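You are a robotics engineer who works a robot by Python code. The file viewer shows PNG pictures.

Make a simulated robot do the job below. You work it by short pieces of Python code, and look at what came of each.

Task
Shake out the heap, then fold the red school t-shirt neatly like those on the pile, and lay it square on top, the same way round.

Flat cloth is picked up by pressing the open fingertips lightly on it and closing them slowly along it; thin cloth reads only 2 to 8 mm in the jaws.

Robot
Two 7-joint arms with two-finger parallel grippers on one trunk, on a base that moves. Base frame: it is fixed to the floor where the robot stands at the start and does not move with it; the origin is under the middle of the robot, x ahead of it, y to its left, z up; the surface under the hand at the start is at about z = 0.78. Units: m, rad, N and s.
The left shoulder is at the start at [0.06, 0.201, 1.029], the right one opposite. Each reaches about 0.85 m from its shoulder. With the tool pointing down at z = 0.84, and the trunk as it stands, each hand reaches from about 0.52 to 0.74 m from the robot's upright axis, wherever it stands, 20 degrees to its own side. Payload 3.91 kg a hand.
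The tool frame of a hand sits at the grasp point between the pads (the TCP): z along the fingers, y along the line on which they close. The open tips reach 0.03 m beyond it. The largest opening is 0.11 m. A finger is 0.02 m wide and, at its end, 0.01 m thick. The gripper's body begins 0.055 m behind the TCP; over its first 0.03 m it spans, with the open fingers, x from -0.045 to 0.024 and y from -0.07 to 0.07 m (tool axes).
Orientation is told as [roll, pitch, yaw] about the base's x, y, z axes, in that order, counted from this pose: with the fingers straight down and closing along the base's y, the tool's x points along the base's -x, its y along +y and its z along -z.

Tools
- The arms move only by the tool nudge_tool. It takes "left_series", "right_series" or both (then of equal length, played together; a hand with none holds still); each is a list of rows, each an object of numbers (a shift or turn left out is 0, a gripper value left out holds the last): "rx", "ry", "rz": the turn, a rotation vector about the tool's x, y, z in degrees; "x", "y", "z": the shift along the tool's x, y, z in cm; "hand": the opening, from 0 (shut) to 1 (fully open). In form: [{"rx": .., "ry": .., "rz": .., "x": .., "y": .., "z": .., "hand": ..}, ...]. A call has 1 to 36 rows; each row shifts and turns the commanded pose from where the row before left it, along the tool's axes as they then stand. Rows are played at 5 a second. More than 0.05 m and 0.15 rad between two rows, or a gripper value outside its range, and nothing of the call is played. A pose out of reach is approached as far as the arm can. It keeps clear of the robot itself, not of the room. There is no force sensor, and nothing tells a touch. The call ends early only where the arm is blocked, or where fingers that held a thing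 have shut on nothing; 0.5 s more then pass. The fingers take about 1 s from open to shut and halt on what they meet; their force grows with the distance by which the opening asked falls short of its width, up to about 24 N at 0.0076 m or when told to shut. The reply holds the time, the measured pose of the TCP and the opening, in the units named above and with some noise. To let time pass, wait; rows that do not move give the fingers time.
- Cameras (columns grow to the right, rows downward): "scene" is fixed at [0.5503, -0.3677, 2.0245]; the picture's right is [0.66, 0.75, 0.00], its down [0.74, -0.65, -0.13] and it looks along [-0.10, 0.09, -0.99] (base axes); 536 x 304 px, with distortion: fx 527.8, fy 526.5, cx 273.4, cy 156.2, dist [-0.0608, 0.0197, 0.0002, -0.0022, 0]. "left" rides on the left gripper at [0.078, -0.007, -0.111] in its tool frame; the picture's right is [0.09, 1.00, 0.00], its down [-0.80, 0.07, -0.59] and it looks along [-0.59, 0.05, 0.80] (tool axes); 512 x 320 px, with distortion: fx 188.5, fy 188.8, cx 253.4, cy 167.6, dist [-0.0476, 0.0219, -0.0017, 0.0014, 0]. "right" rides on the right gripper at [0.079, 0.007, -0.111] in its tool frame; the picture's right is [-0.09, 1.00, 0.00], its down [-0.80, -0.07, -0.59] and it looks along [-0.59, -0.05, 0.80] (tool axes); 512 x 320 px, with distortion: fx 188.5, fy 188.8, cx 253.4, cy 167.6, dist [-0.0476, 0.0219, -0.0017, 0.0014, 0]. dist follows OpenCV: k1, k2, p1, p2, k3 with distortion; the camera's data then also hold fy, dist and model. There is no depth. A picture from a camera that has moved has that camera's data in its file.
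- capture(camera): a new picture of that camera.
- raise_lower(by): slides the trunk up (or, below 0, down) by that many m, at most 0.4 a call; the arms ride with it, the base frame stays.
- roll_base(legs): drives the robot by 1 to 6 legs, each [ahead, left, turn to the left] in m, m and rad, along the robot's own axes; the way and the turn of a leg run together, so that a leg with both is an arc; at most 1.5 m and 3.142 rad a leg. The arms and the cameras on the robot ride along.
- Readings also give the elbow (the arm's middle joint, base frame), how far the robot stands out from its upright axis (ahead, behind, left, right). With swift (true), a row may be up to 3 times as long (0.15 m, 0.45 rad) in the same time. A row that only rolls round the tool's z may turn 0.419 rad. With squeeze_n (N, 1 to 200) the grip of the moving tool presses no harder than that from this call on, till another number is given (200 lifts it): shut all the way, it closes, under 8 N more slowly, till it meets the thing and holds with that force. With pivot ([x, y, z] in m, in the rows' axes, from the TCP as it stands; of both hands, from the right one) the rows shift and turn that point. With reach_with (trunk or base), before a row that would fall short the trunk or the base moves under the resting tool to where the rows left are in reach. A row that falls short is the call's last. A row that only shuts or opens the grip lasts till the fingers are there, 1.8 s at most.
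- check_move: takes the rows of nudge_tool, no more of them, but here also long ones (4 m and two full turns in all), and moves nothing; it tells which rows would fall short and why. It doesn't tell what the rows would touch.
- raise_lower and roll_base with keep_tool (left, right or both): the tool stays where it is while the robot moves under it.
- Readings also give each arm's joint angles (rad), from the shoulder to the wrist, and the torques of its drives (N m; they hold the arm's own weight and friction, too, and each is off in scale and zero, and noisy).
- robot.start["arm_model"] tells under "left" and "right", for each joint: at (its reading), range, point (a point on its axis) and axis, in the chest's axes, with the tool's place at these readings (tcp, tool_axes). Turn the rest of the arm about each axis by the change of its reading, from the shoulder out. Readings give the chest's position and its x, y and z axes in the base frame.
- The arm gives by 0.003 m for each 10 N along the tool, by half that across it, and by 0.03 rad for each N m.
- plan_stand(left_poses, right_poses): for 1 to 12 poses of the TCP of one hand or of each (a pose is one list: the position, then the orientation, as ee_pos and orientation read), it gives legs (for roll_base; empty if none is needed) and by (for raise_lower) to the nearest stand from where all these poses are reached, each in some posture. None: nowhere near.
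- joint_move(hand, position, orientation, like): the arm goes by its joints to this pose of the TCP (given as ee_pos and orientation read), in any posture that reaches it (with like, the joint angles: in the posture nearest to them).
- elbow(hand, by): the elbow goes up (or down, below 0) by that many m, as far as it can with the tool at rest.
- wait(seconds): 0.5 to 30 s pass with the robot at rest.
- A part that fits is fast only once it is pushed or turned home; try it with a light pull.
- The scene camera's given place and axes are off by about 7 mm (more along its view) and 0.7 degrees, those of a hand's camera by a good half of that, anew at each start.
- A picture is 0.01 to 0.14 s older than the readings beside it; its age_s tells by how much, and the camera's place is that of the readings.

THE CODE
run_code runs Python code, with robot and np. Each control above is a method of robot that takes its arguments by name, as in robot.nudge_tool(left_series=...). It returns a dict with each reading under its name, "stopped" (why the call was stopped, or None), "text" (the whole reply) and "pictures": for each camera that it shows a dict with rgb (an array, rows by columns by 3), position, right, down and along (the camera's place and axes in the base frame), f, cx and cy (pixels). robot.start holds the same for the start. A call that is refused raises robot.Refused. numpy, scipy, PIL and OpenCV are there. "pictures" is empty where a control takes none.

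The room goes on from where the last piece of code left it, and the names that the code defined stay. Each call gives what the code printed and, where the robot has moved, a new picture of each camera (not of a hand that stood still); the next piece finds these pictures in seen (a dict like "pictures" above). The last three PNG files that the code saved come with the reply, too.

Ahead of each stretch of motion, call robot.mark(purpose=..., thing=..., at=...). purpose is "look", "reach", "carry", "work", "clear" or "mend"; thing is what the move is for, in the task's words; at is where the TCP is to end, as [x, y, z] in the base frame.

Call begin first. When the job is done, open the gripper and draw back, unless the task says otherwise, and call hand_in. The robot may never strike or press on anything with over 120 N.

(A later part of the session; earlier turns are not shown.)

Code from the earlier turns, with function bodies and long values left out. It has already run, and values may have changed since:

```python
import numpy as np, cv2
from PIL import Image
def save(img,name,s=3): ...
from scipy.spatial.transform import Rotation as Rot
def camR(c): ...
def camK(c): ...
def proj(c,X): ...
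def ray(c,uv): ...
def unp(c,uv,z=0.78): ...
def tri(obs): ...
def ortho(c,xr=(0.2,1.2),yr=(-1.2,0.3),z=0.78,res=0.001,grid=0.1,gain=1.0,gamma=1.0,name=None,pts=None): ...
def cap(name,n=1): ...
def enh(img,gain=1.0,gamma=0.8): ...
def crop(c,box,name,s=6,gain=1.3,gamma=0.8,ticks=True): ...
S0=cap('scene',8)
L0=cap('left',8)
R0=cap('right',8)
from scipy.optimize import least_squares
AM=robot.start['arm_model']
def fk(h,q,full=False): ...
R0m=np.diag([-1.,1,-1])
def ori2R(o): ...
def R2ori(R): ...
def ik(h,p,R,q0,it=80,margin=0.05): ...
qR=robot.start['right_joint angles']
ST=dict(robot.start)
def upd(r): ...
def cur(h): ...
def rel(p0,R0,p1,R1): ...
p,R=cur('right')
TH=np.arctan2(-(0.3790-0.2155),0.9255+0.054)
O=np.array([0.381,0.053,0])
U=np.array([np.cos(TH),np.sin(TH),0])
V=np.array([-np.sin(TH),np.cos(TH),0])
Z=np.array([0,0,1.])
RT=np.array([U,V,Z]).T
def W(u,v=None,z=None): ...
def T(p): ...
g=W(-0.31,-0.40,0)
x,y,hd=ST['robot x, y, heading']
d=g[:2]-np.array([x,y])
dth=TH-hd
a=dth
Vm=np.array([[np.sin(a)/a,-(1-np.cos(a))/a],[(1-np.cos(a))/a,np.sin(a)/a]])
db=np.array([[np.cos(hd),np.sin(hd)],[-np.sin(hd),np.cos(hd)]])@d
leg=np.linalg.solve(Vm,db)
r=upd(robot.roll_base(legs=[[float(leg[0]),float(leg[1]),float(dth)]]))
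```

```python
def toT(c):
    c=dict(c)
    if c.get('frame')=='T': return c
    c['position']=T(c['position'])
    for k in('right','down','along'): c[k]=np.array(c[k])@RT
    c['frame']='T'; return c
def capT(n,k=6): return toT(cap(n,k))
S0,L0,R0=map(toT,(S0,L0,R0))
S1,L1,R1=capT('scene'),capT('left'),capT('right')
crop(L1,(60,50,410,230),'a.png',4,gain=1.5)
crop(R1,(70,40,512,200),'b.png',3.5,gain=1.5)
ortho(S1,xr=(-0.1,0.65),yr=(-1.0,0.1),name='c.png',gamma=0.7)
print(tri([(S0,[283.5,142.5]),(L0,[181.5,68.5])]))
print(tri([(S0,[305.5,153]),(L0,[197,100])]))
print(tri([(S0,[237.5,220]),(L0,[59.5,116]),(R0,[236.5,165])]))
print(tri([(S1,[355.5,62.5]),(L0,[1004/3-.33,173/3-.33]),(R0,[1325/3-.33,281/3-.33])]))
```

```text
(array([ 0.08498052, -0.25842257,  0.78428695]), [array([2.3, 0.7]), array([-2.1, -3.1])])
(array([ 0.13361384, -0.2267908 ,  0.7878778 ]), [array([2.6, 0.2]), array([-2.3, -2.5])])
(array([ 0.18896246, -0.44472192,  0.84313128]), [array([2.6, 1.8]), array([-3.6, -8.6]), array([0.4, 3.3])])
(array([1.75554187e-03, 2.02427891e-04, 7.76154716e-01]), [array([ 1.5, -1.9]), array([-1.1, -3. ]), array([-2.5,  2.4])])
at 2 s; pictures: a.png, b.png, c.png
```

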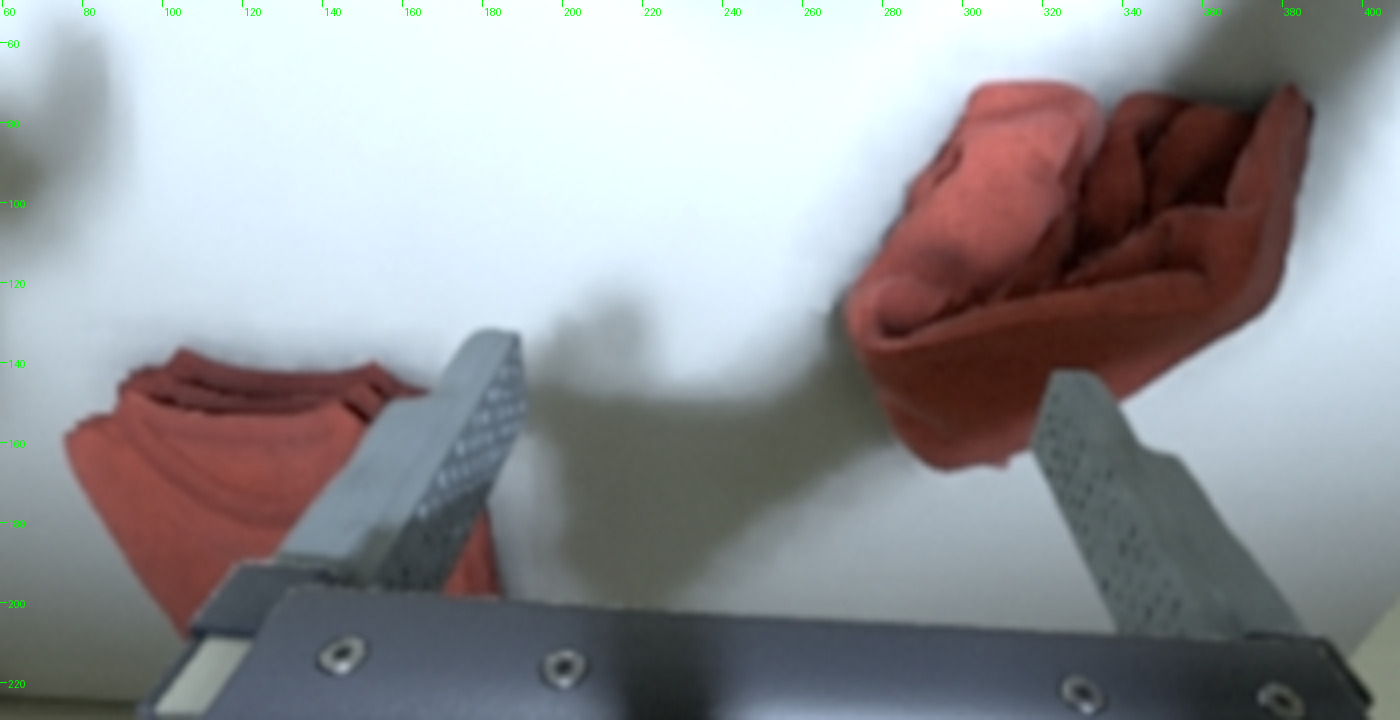

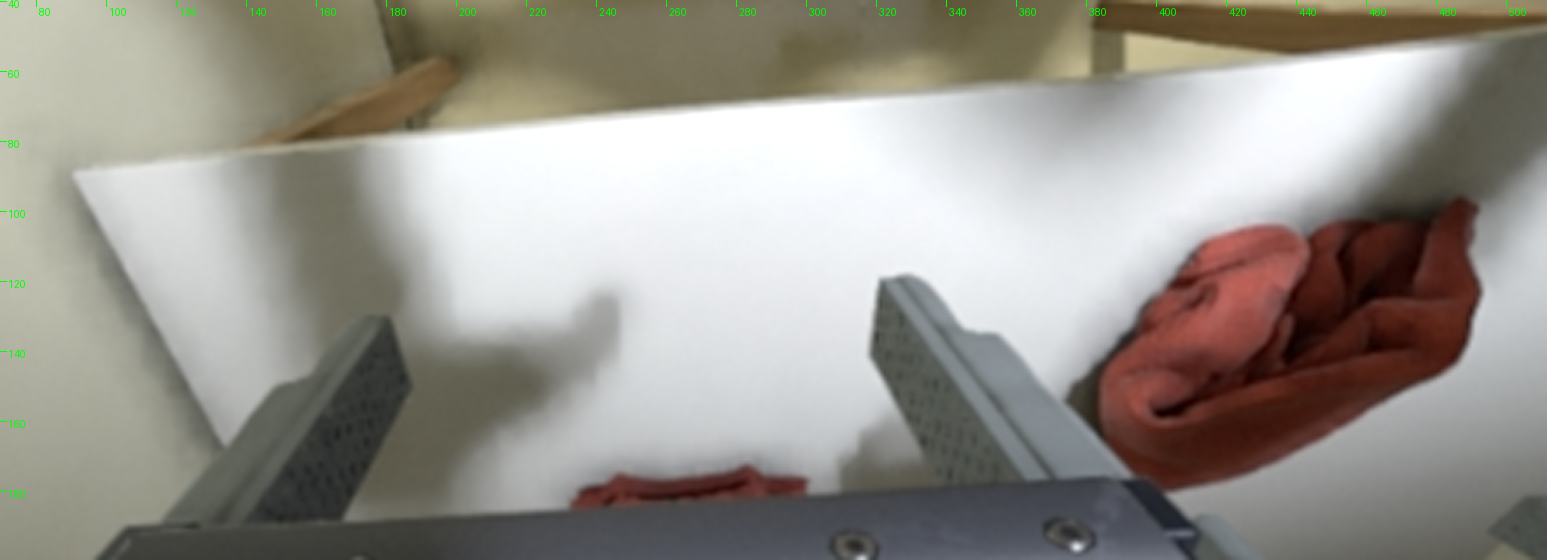

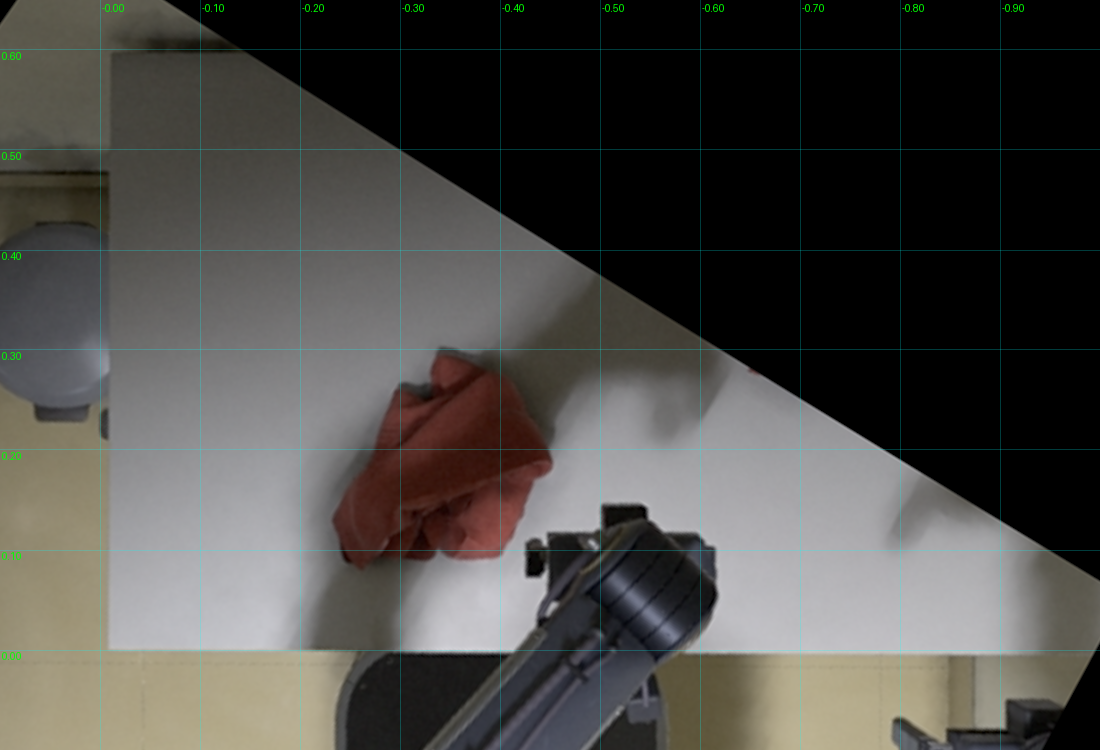

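```python
from scipy.spatial.transform import Slerp
def D(yaw=0,pitch=0,roll=0):  # degrees, table frame; pitch>0: fingers lean along the hand's heading
    return Rot.from_euler('ZYX',[yaw,-pitch,roll],degrees=True).as_matrix()@R0m
def curT(h):
    p,R=cur(h); return T(p),RT.T@R
CMD={}
def base_pose(h):
    p,R=curT(h)
    if h in CMD:
        pc,Rc=CMD[h]
        if np.linalg.norm(pc-p)<0.006 and Rot.from_matrix(R.T@Rc).magnitude()<0.03: return pc,Rc
    return p,R
def path(h,wps,ns,start=None):
    p0,Rr=start if start is not None else base_pose(h); out=[]; 
    hand=None
    for w,n in zip(wps,ns):
        p1=np.array(w[0],float) if w[0] is not None else p0; R1=w[1] if w[1] is not None else Rr
        rv=Rot.from_matrix(Rr.T@R1).as_rotvec()
        for i in range(1,n+1):
            s=i/n; out.append((p0+(p1-p0)*s,Rr@Rot.from_rotvec(rv*s).as_matrix(),w[2] if len(w)>2 else None))
        p0,Rr=p1,R1
    return out
def rows_of(h,poses):
    p0,Rr=base_pose(h); rows=[]
    for p,R,g in poses:
        r=rel(p0,Rr,p,R)
        if g is not None: r['hand']=float(g)
        rows.append(r); p0,Rr=p,R
    return rows
def nsteps(h,wps,step,ang):
    p0,Rr=base_pose(h); ns=[]
    for w in wps:
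        p1=np.array(w[0],float) if w[0] is not None else p0; R1=w[1] if w[1] is not None else Rr
        rv=Rot.from_matrix(Rr.T@R1).as_rotvec(); a=np.linalg.norm(rv)
        st=w[3] if len(w)>3 else step
        ns.append(max(1,int(np.ceil(np.linalg.norm(p1-p0)/st-1e-6)),int(np.ceil(a/ang-1e-6)))); p0,Rr=p1,R1
    return ns
def status():
    for h in('left','right'):
        p,R=curT(h); e=Rot.from_matrix(R@R0m).as_euler('ZYX',degrees=True)
        print(h,'pT',p.round(4),'ypr',np.round([e[0],-e[1],e[2]],1),'open',ST[h+'_opening'],'q',ST[h+'_joint angles'],'elb',T(ST[h+'_elbow']).round(2))
    print('t',ST['time'],'chest',T(ST['chest position']).round(3),'stopped',ST.get('stopped'))
def play(PL=None,PR=None,check=False,quiet=False,**kw):
    PP={h:v for h,v in(('left',PL),('right',PR)) if v}
    n=max(len(v) for v in PP.values())
    if check:
        a={h+'_series':rows_of(h,v) for h,v in PP.items()}
        if n>36:
            idx=np.unique(np.round(np.linspace(0,n-1,36)).astype(int))
            a={h+'_series':rows_of(h,[v[i] for i in idx]) for h,v in PP.items()}
        r=robot.check_move(**a); print(n,'rows:',r['text']); return r
    for i in range(0,n,36):
        a={h+'_series':rows_of(h,v[i:i+36]) for h,v in PP.items()}
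        r=upd(robot.nudge_tool(**a,**kw))
        for h,v in PP.items(): CMD[h]=v[i:i+36][-1][:2]
        extra=[l for l in r['text'].split('\n') if 'short' in l or 'stop' in l or 'block' in l]
        if extra or r['stopped']:
            print('!!',r['stopped'],extra); CMD.clear(); break
    if not quiet: status()
    return r
def move(L=None,R=None,step=0.04,ang=0.13,check=False,**kw):
    H={h:w for h,w in(('left',L),('right',R)) if w}
    ns=np.max([nsteps(h,w,step,ang) for h,w in H.items()],0)
    PP={h:path(h,w,ns) for h,w in H.items()}
    return play(PP.get('left'),PP.get('right'),check=check,**kw)
def mark(purpose,thing,pT): robot.mark(purpose=purpose,thing=thing,at=[round(float(a),3) for a in W(pT)])
def campose(h,p,R):
    c=dict(L0 if h=='left' else R0); p0=T(robot.start[h+'_ee_pos']); Rs=RT.T@ori2R(robot.start[h+'_orientation'])
    M=R@Rs.T; c['position']=np.array(p)+M@(c['position']-p0)
    for k in('right','down','along'): c[k]=M@c[k]
    return c
pl=[[0.27,-0.655,0.84],[0.27,-0.83,0.84],[0.52,-0.655,0.84],[0.52,-0.83,0.84]]
pr=[0.35,-0.735,1.03]; Rr=D(0,12)
c=campose('right',pr,Rr); print(c['position'],proj(c,pl))
pl_=[0.12,-0.26,0.95]; Rl=D(-20,0)
c=campose('left',pl_,Rl); print(c['position'],proj(c,[[0.085,-0.258,0.79],[0.133,-0.227,0.79],[0.19,-0.44,0.84],[0.27,-0.3,0.79]]))
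move(L=[(pl_,Rl)],R=[(pr,Rr)],check=True)
```

```text
[ 0.24967738 -0.72683643  1.12193464] [[317.73839191 -21.93053636]
 [160.08335618  -2.03810008]
 [297.543022   148.97003286]
 [213.33893712 155.21256323]]
[ 0.04440331 -0.24022821  1.06191478] [[248.56554011  70.6861755 ]
 [278.64386248 100.23965835]
 [154.98659065 181.72123084]
 [253.83832354 181.16379847]]
10 rows: every row is in reach
at 2 s; pictures: scene
```

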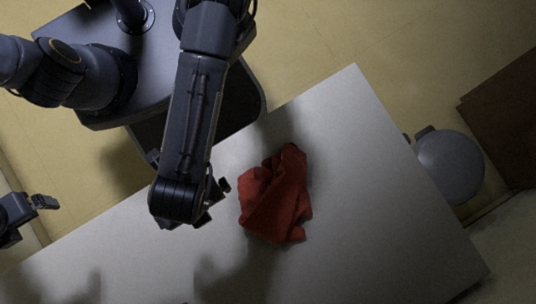

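```python
pr=[0.335,-0.745,1.03]; Rr=D(0,5)
c=campose('right',pr,Rr); print(c['position'],proj(c,pl))
mark('look','pile of folded t-shirts',pr)
move(L=[(pl_,Rl)],R=[(pr,Rr)])
S2,L2,R2=capT('scene'),capT('left'),capT('right',10)
crop(R2,(140,0,370,200),'a.png',5,gain=1.6)
crop(L2,(100,20,370,210),'b.png',5,gain=1.6)
```

```text
[ 0.24662919 -0.73683643  1.13347563] [[319.21381077  20.67730042]
 [182.51832253  35.88291592]
 [302.70986704 169.23238653]
 [220.6786679  174.83231747]]
left pT [ 0.119  -0.259   0.9498] ypr [-19.9   0.1   0. ] open 0.1099 q [-0.414, 0.456, -0.176, 1.847, -0.323, 0.956, 0.103] elb [-0.11 -0.15  1.34]
right pT [ 0.3347 -0.7442  1.0304] ypr [-0.   4.9  0.2] open 0.1099 q [0.021, 0.876, -0.311, 0.625, -0.082, 1.504, -0.218] elb [ 0.01 -0.68  1.23]
t 4.7 chest [-0.308 -0.398  1.029] stopped None
at 5 s; pictures: scene, right, left, a.png, b.png
```

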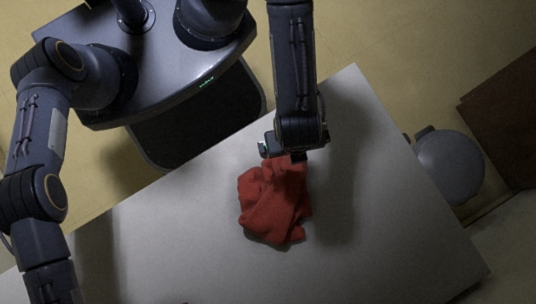

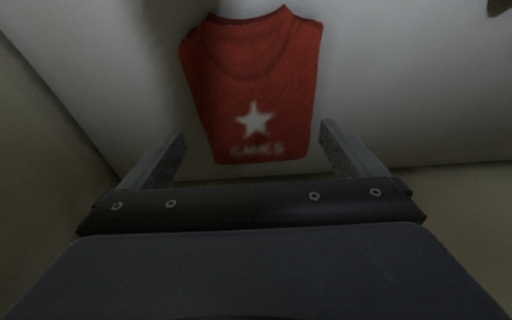

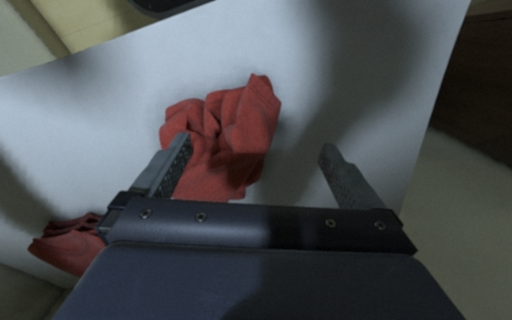

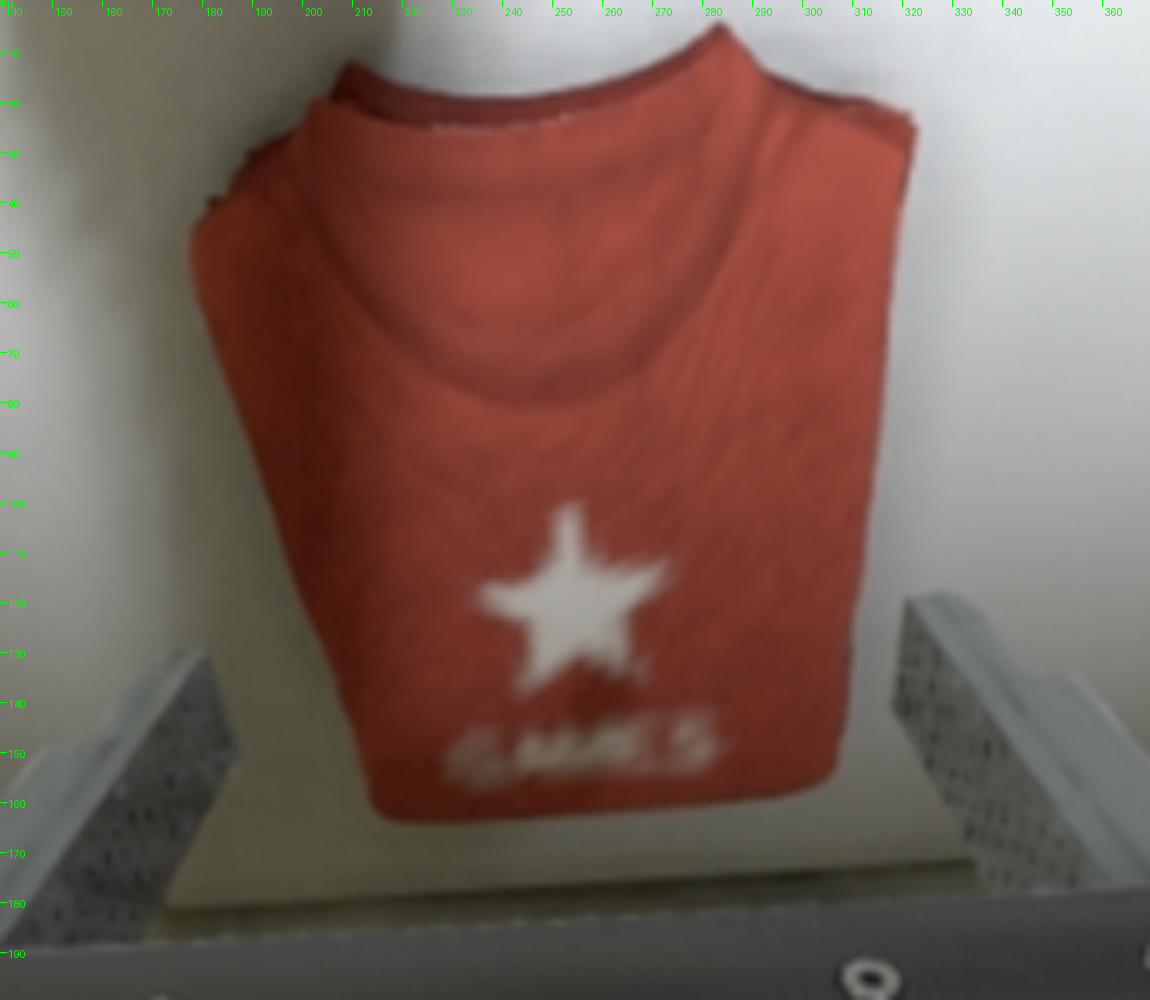

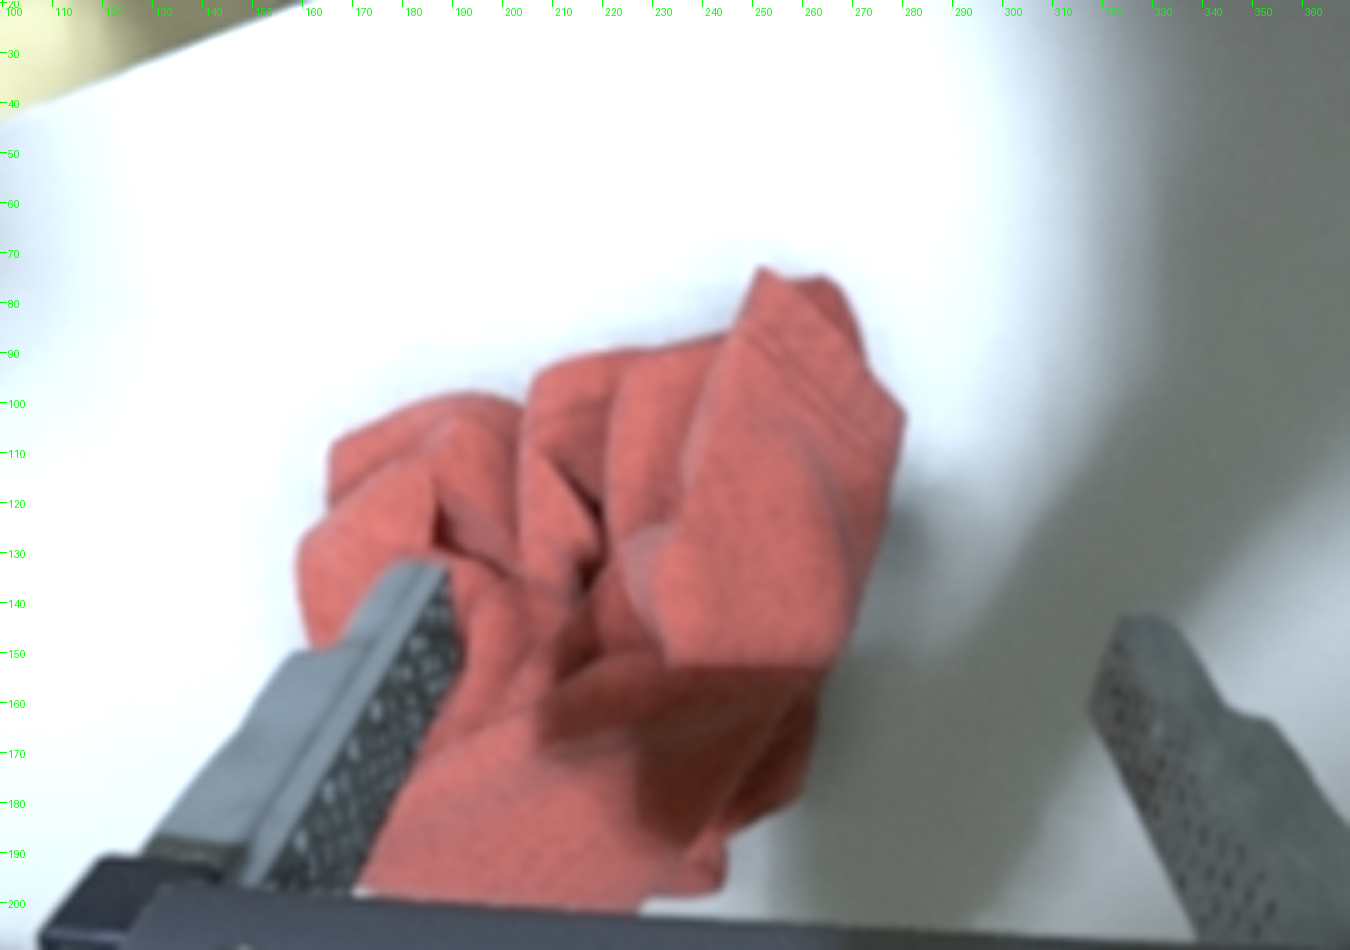

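```python
crop(L1,(65,125,200,215),'a.png',10,gain=2.0)
crop(L2,(15,200,125,290),'b.png',12,gain=2.2)
ortho(R2,xr=(0.2,0.62),yr=(-0.95,-0.55),z=0.825,res=0.0004,grid=0.05,gain=1.8,gamma=0.8,name='c.png')
print(tri([(L1,[75.5,159]),(R2,[178,45])]))
print(tri([(L1,[89.5,147]),(R2,[202,19])]))
print(tri([(L1,[144,150]),(R2,[283.5,6])]))
print(tri([(L1,[104.5,136.5]),(R2,[209,11.5])]))
```

```text
(array([ 0.28257519, -0.82929093,  0.84961201]), [array([-4. , -2.1]), array([5. , 4.1])])
(array([ 0.25827875, -0.7950112 ,  0.84089382]), [array([-2.6, -1.6]), array([3.3, 3.3])])
(array([ 0.25724521, -0.69226967,  0.8346085 ]), [array([-2.9, -2.8]), array([3.8, 5.4])])
(array([ 0.25361362, -0.79030711,  0.80180742]), [array([-3.2, -2.1]), array([4. , 4.2])])
at 5 s; pictures: a.png, b.png, c.png
```

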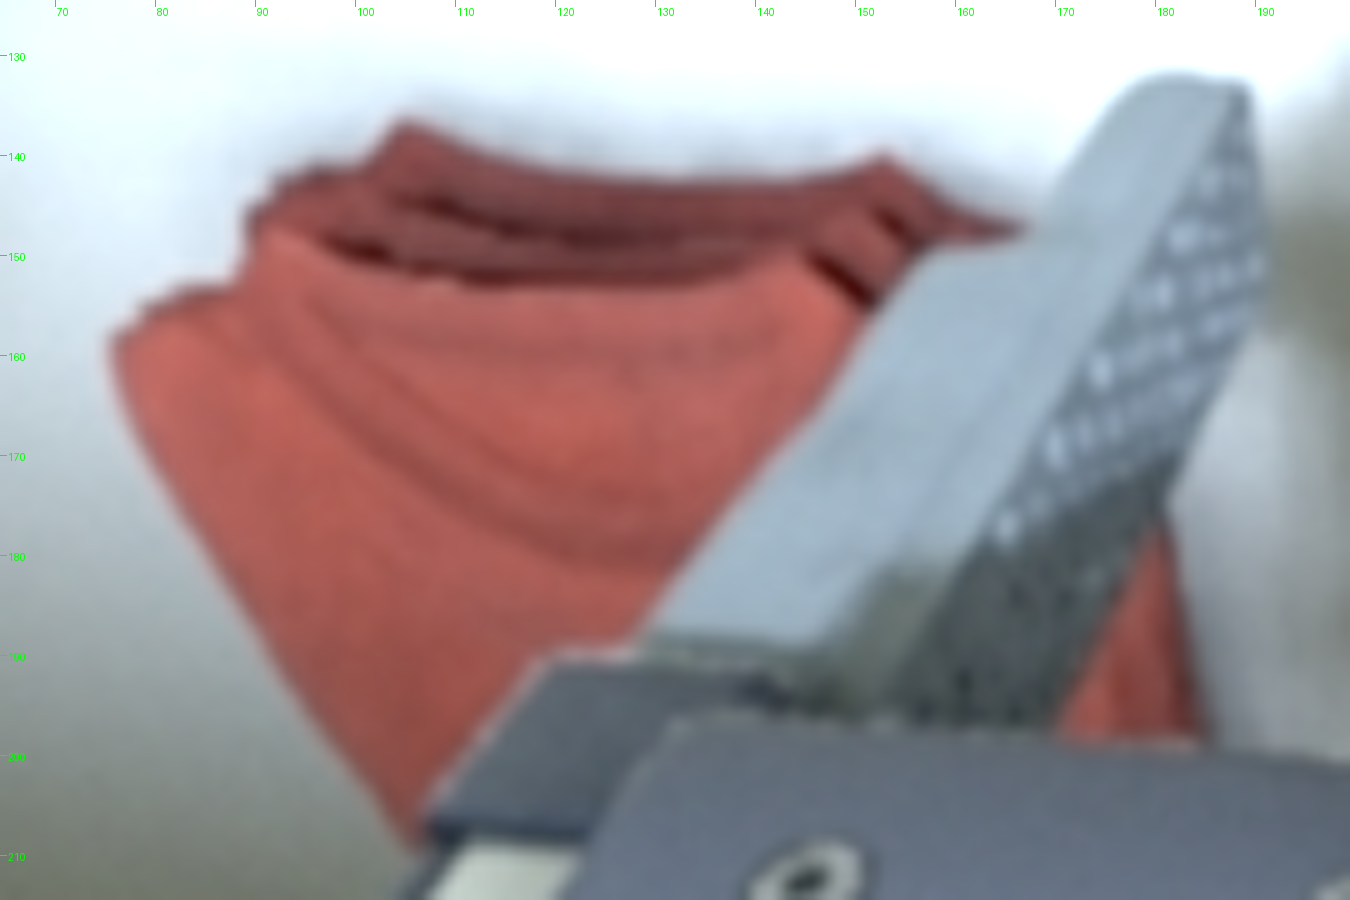

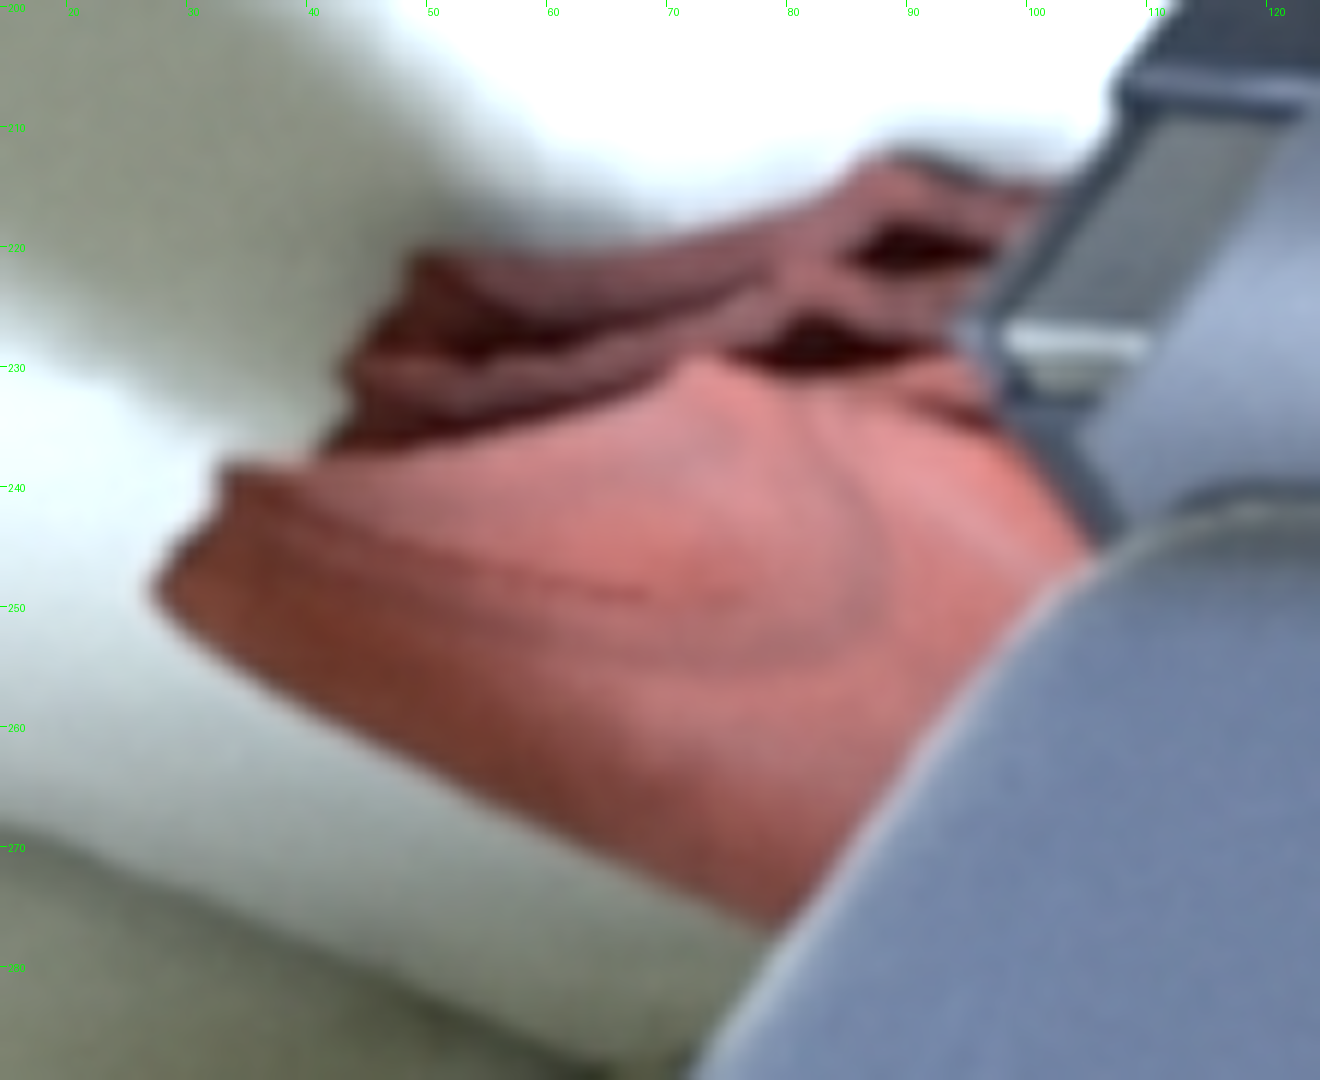

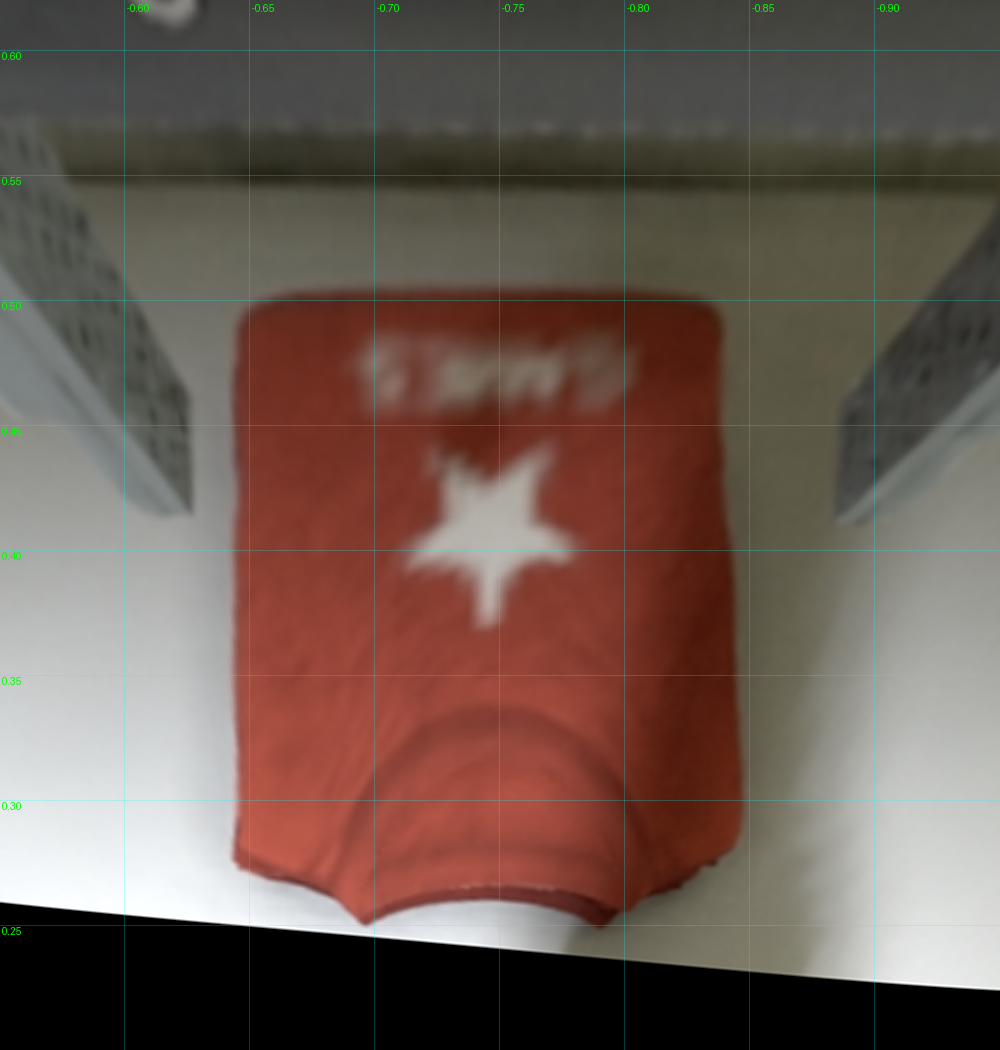

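```python
from scipy.ndimage import map_coordinates, gaussian_filter
def gray(c): return np.asarray(c['rgb'],float)[...,2]*0.6+np.asarray(c['rgb'],float)[...,1]*0.4
def edgepts(c,A,B,n=40,win=6,valid=None,inside=None):
    g=gaussian_filter(gray(c),0.6); out=[]
    for s in np.linspace(0,1,n):
        X=np.array(A)+(np.array(B)-np.array(A))*s
        uv=proj(c,X)[0]; t=proj(c,X+(np.array(B)-np.array(A))*0.01)[0]-uv; t/=np.linalg.norm(t)+1e-9; nn=np.array([-t[1],t[0]])
        if not(8<uv[0]<g.shape[1]-8 and 7<uv[1]<g.shape[0]-7): continue
        if valid and not valid(uv): continue
        if (proj(c,X+np.array(inside)*0.01)[0]-uv)@nn<0: nn=-nn
        ds=np.arange(-win,win+.01,0.25); pr_=np.mean([map_coordinates(g,[uv[1]+ds*nn[1]+k*t[1],uv[0]+ds*nn[0]+k*t[0]],order=3,mode='nearest') for k in(-1,0,1)],0)
        gr=np.gradient(pr_); i=np.argmax(gr)
        if 1<i<len(ds)-2 and gr[i]>1.2: out.append(uv+ds[i]*nn)
    return np.array(out).reshape(-1,2)
h0=0.78
E={'front':([0,0,h0],[0,-1.2,h0],[1,0,0]),'left':([0,0,h0],[0.6,0,h0],[0,-1,0])}
shots={'S1':('scene',S1),'S2':('scene',S2),'L0':('left',L0),'L1':('left',L1),'L2':('left',L2),'R0':('right',R0),'R1':('right',R1),'R2':('right',R2)}
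EP={}
ims=[]
for k,(cn,c) in shots.items():
    im=np.asarray(c['rgb']).astype(np.uint8).copy(); im=cv2.resize(im,None,fx=1.5,fy=1.5)
    for e,(A,B,ins) in E.items():
        val=(lambda uv:uv[1]<(190 if cn=='left' else 172) and not(uv[1]>112 and 100<uv[0]<410)) if cn!='scene' else None
        pts=edgepts(c,A,B,n=60,valid=val,inside=ins,win=7)
        if len(pts)>4:
            # robust line filter on plane
            X=unp(c,pts,h0); a,b=(X[:,1],X[:,0]) if e=='front' else (X[:,0],X[:,1])
            best=None
            for it in range(200):
                i,j=np.random.choice(len(a),2,replace=False); m=(b[j]-b[i])/(a[j]-a[i]+1e-9); rs=np.abs(b-b[i]-m*(a-a[i]))<0.0015
                if best is None or rs.sum()>best.sum(): best=rs
            if best.sum()>5:
                EP[k,e]=pts[best]; print(k,e,best.sum(),np.polyfit(a[best],b[best],1).round(4),a[best].min().round(2),a[best].max().round(2))
                for p in pts[best]: cv2.circle(im,(int(p[0]*1.5),int(p[1]*1.5)),2,(0,255,0),-1)
    ims.append(cv2.copyMakeBorder(im,0,480-im.shape[0],0,804-im.shape[1],cv2.BORDER_CONSTANT))
Image.fromarray(np.vstack([np.hstack(ims[i:i+2]) for i in range(0,8,2)])).save('a.png')
crop(L0,(150,110,380,200),'b.png',7,gain=1.3); crop(R1,(150,100,380,190),'c.png',7,gain=1.3)
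```

```text
S1 front 33 [0.0055 0.0006] -0.94 -0.02
S1 left 37 [-0.0009 -0.0086] 0.0 0.48
S2 front 27 [0.0058 0.0005] -0.96 -0.02
S2 left 39 [-0.0004 -0.0088] 0.0 0.48
L0 front 13 [-0.0016  0.0045] -0.25 0.0
L0 left 10 [0.0032 0.0033] 0.01 0.1
L1 left 25 [0.0024 0.0016] 0.11 0.36
L2 left 25 [-0.0024  0.0023] 0.09 0.34
R0 front 26 [ 0.005  -0.0078] -0.67 -0.03
R0 left 12 [-0.0042 -0.0012] -0.0 0.11
R1 front 15 [ 0.0054 -0.0078] -1.03 -0.29
at 5 s; pictures: a.png, b.png, c.png
```

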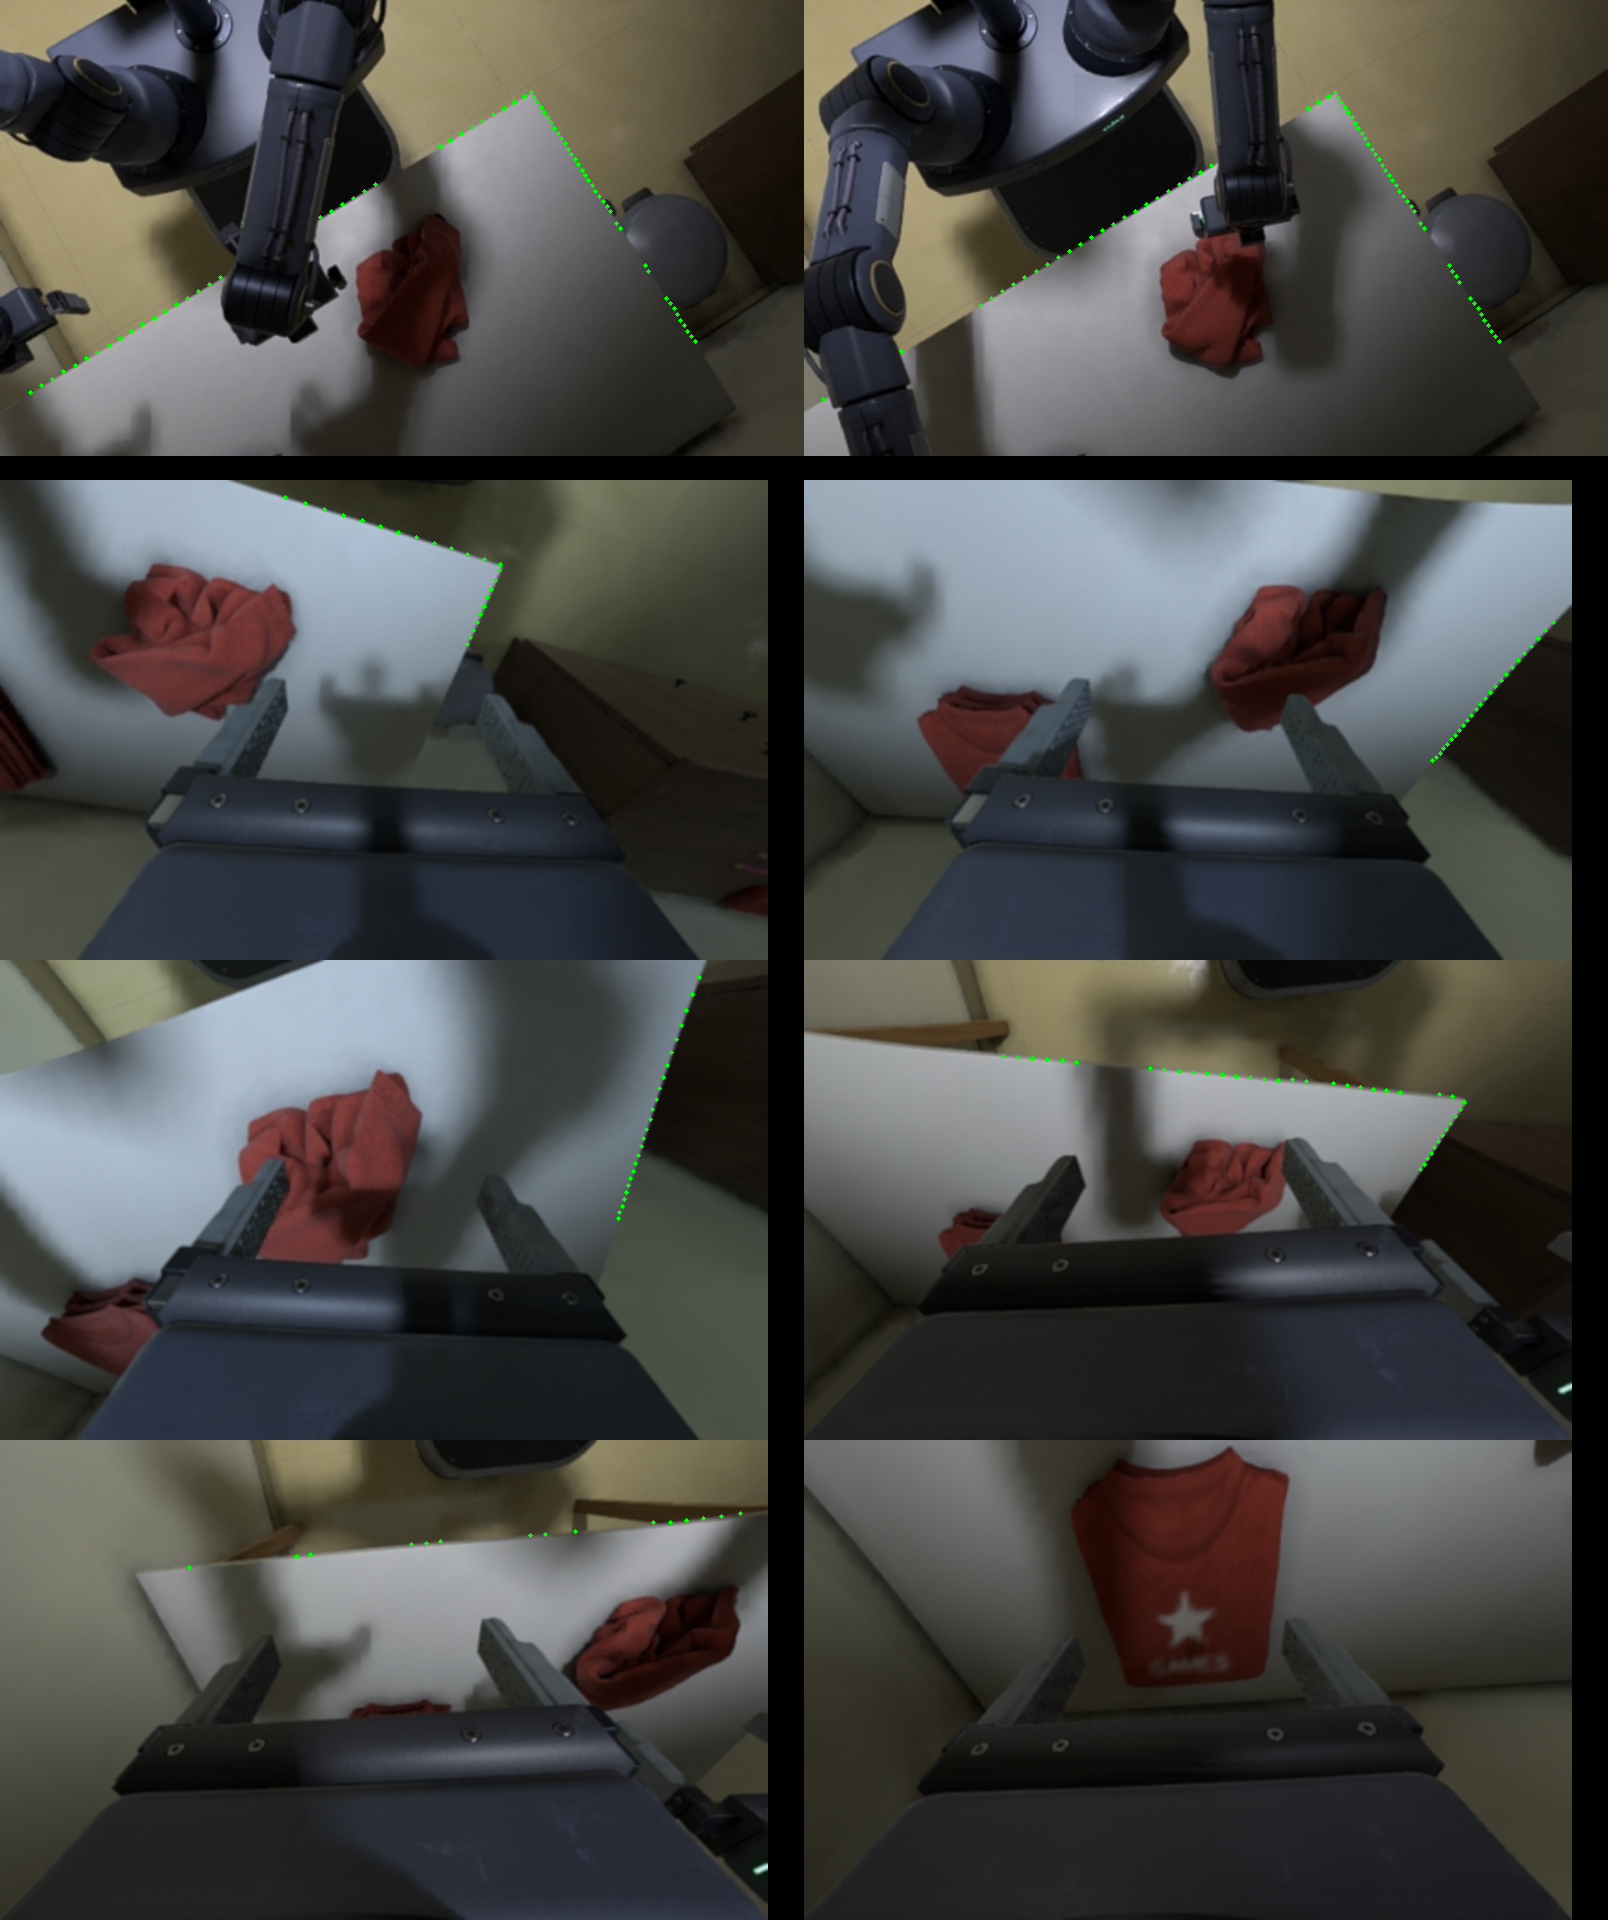

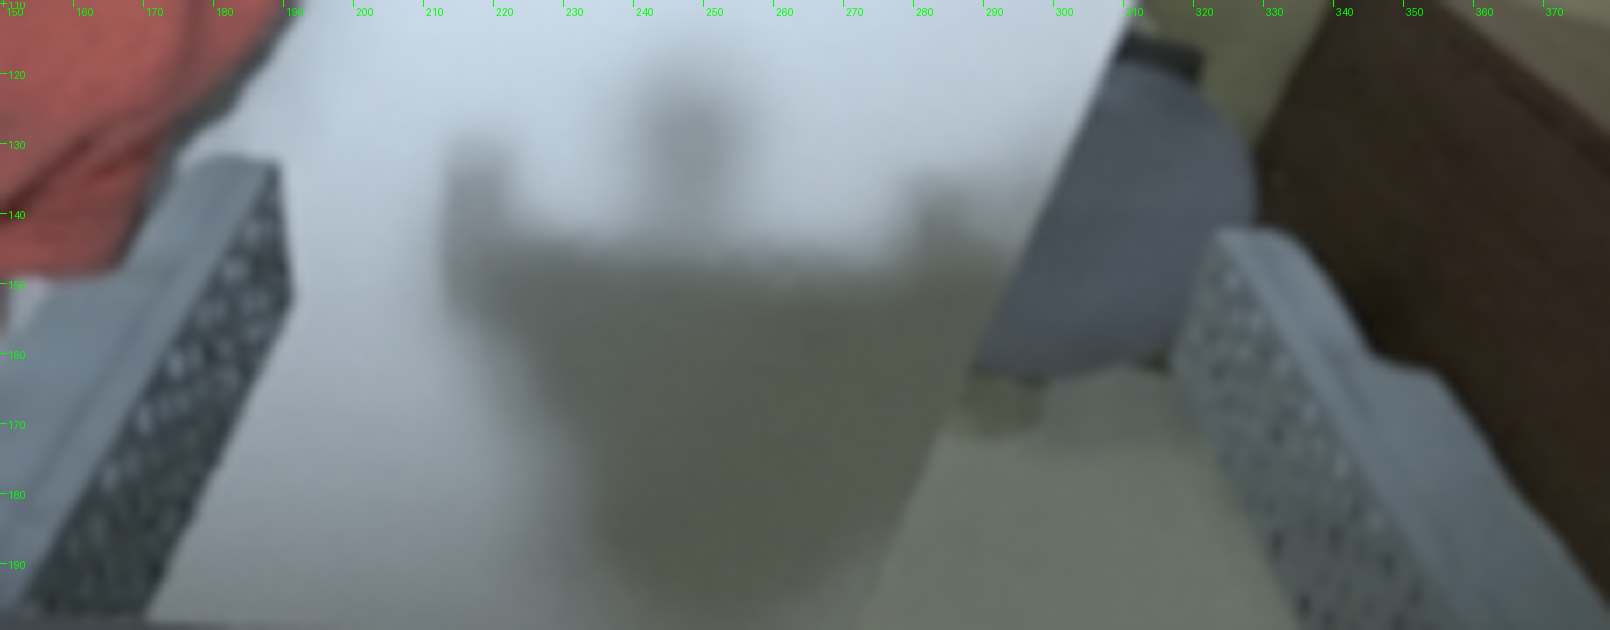

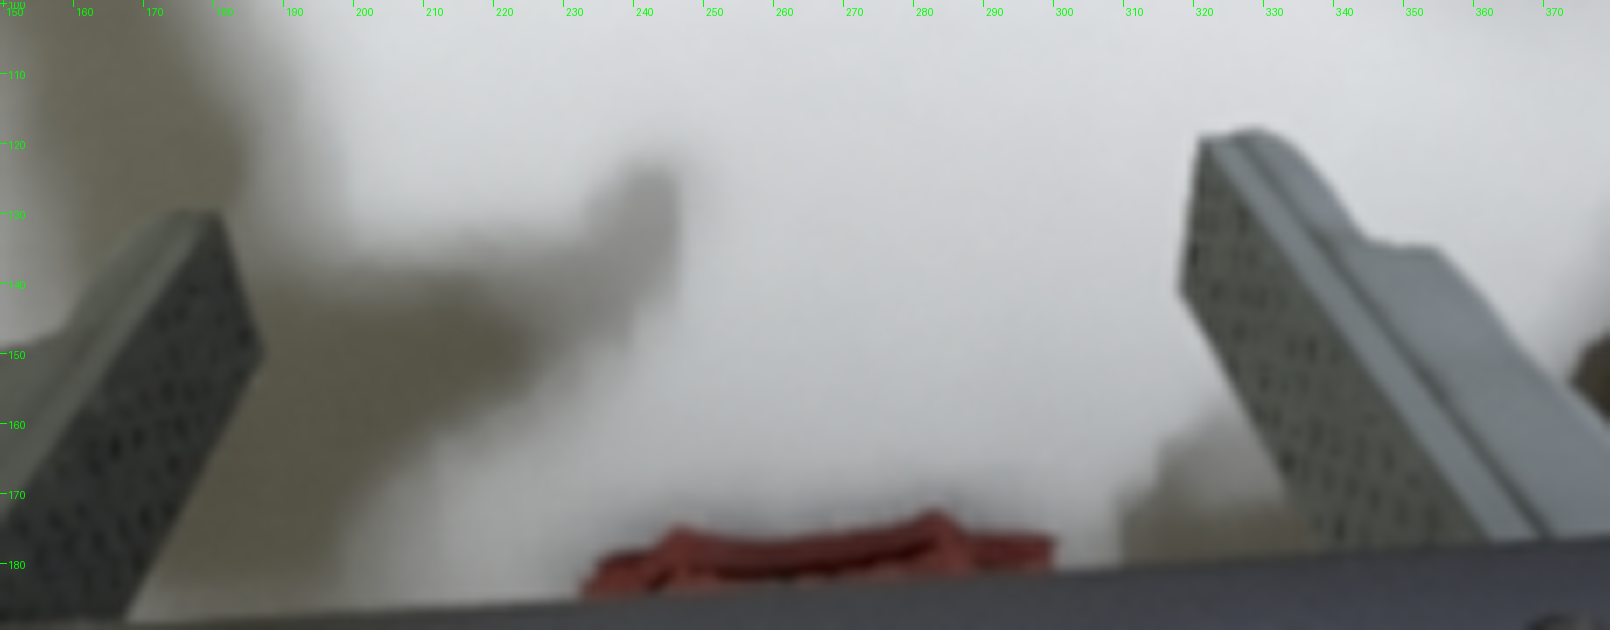

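```python
def corr(c,x):
    c=dict(c); R=camR(c); c['position']=np.array(c['position'])+x[:3]@R
    Rn=Rot.from_rotvec(x[3:6]).as_matrix()@R
    c['right'],c['down'],c['along']=Rn; return c
# camera in tool frame
TC={}
for h,c in(('left',L0),('right',R0)):
    p0=T(robot.start[h+'_ee_pos']); Rs=RT.T@ori2R(robot.start[h+'_orientation']); d=dict(c)
    d['position']=Rs.T@(c['position']-p0)
    for k in('right','down','along'): d[k]=Rs.T@c[k]
    TC[h]=d; print(d['position'],d['along'])
TC['left']['position']=np.array([0.078,-0.007,-0.1114]);TC['right']['position']=np.array([0.079,0.007,-0.111])
FT={'left':[[189.5,132.5],[191.5,152],[323,142],[316.5,161]],'right':[[180.7,129.7],[187,150],[320.7,119],[318,141]]}
PTS=[
 [('S1',[283.5,142.5]),('L0',[181.5,68.5]),('L2',[251.5,72.5]),('L1',[382,70]),('R1',[488,95.5])],
 [('S1',[305.5,153]),('L0',[197,100]),('L2',[280.8,102])],
 [('L1',[89.5,147]),('R2',[202,19]),('L2',[33,238])],
 [('L1',[144,150]),('R2',[283.5,6]),('L2',[72.5,229])],
 [('L1',[104.5,136.5]),('R2',[209,11.5]),('L2',[49,220.7]),('R1',[246,174.7])],
 [('L1',[152.7,140]),('L2',[89,212]),('R1',[283,172.7])],
 [('L0',[112,80]),('L2',[186,128])],
 [('S1',[312,215]),('L2',[260,178.5]),('L0',[166,147.5])],
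]
def unpack(x): return {'scene':x[0:6],'left':x[6:12],'right':x[12:18]}
def resid(x):
    C=unpack(x); u0,v0,th,h=x[18:22]; fw,fz=x[22:24]
    cs={k:corr(c,C[cn]+ (np.r_[0,0,0,x[24+3*i:27+3*i]] if cn!='scene' else 0)) for i,(k,(cn,c)) in enumerate(shots.items())}
    r=[x[0:3]/0.006,x[3:6]/0.009,x[6:9]/0.003,x[9:12]/0.005,x[12:15]/0.003,x[15:18]/0.005,[(h-0.78)/0.005,(fw-0.01)/0.001,(fz-0.03)/0.001],x[24:48]/0.0015]
    uu=np.array([np.cos(th),np.sin(th),0]); vv=np.array([-np.sin(th),np.cos(th),0]); o=np.array([u0,v0,h])
    for (k,e),pts in EP.items():
        c=cs[k]; d=ray(c,pts); dirn=vv if e=='front' else uu
        n=np.cross(dirn,o-c['position']); n/=np.linalg.norm(n)
        wgt=1.5 if (k[0]=='R' and e=='front') else 0.4   # the front face of the top shows there
        r.append(d@n*c['f']/wgt/np.sqrt(len(pts)/4))
    for hh in FT:
        c=corr(TC[hh],C[hh]); r.append((proj(c,[[fw,-.055,fz],[-fw,-.055,fz],[fw,.055,fz],[-fw,.055,fz]])-FT[hh]).ravel()/0.7)
    for i,ob in enumerate(PTS):
        X=x[48+3*i:51+3*i]
        for k,uv in ob: r.append((proj(cs[k],X)[0]-uv)/0.8)
    return np.concatenate([np.ravel(a) for a in r])
x0=np.r_[np.zeros(18),0,0,0,0.78,0.01,0.03,np.zeros(24),np.concatenate([tri([(shots[k][1],uv) for k,uv in ob])[0] for ob in PTS])]
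sol=least_squares(resid,x0,loss='soft_l1',x_scale=0.003)
x=sol.x; CAL=unpack(x); np.set_printoptions(precision=4,suppress=True,linewidth=150)
print(sol.cost,CAL,x[18:24]); print(x[48:].reshape(-1,3))
cov=np.linalg.inv(sol.jac.T@sol.jac); print(np.sqrt(np.diag(cov))[:24])
print(resid(x)[-70:].round(1))
```

```text
[ 0.0778     -0.00727619 -0.11191478] [-0.593       0.0512929   0.80360419]
[ 0.07901604  0.00816357 -0.11078389] [-0.59320561 -0.05382039  0.80329397]
15.846947984120032 {'scene': array([ 0.0019,  0.0034,  0.0003, -0.004 , -0.0052, -0.0001]), 'left': array([-0.002 , -0.0034,  0.0008, -0.0022,  0.0007, -0.0037]), 'right': array([ 0.0028,  0.0056,  0.0082,  0.0028, -0.0007,  0.0041])} [ 0.0025  0.0012 -0.0043  0.7778  0.0095  0.0296]
[[ 0.0845 -0.2548  0.7879]
 [ 0.1329 -0.2241  0.7873]
 [ 0.2655 -0.8     0.8279]
 [ 0.2626 -0.6946  0.8261]
 [ 0.2596 -0.796   0.7878]
 [ 0.2644 -0.6934  0.781 ]
 [ 0.1214 -0.3569  0.8224]
 [ 0.2651 -0.2878  0.7809]]
[0.0058 0.0054 0.0051 0.0043 0.0046 0.0032 0.0006 0.0009 0.0011 0.0036 0.0027 0.0024 0.0006 0.0009 0.0011 0.004  0.0028 0.0029 0.0012 0.0013 0.003
 0.0024 0.0002 0.0011]
[-0.  -0.1 -0.4 -0.5  0.4  0.2 -0.2  0.3  0.  -0.1 -0.1  0.3  0.7  0.2  0.  -0.1 -0.2 -0.3  0.   0.2  0.2  0.  -0.2  0.3  0.4  0.1 -0.1 -0.6 -0.2
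  0.1  0.  -0.3  0.2  0.2  2.   1.  -0.7 -0.3 -0.2 -0.1 -1.  -0.3  0.5  0.4 -0.1 -0.4 -0.1 -0.3 -0.2  0.   0.1 -0.1  0.6  0.4  0.8  0.1 -0.3  0.3
 -0.5 -0.3  0.  -0.1  0.   0.1  0.4 -0.1 -0.2 -1.5 -0.5  1.6]
at 5 s; pictures: none, as the robot has not moved
```

```python
HT=0.778
def capC(n,k=6): return corr(capT(n,k),CAL[n])
S1c,L0c,L1c,L2c,R1c,R2c=[corr(c,CAL[n]) for c,n in((S1,'scene'),(L0,'left'),(L1,'left'),(L2,'left'),(R1,'right'),(R2,'right'))]
ortho(L2c,xr=(0.04,0.32),yr=(-0.46,-0.16),z=0.788,res=0.0003,grid=0.02,gain=1.4,name='a.png')
ortho(L0c,xr=(0.04,0.32),yr=(-0.46,-0.16),z=0.788,res=0.0003,grid=0.02,gain=1.4,name='b.png')
ortho(R2c,xr=(0.2,0.62),yr=(-0.95,-0.55),z=0.832,res=0.0004,grid=0.05,gain=1.8,gamma=0.8,name='c.png')
```

```text
at 5 s; pictures: a.png, b.png, c.png
```

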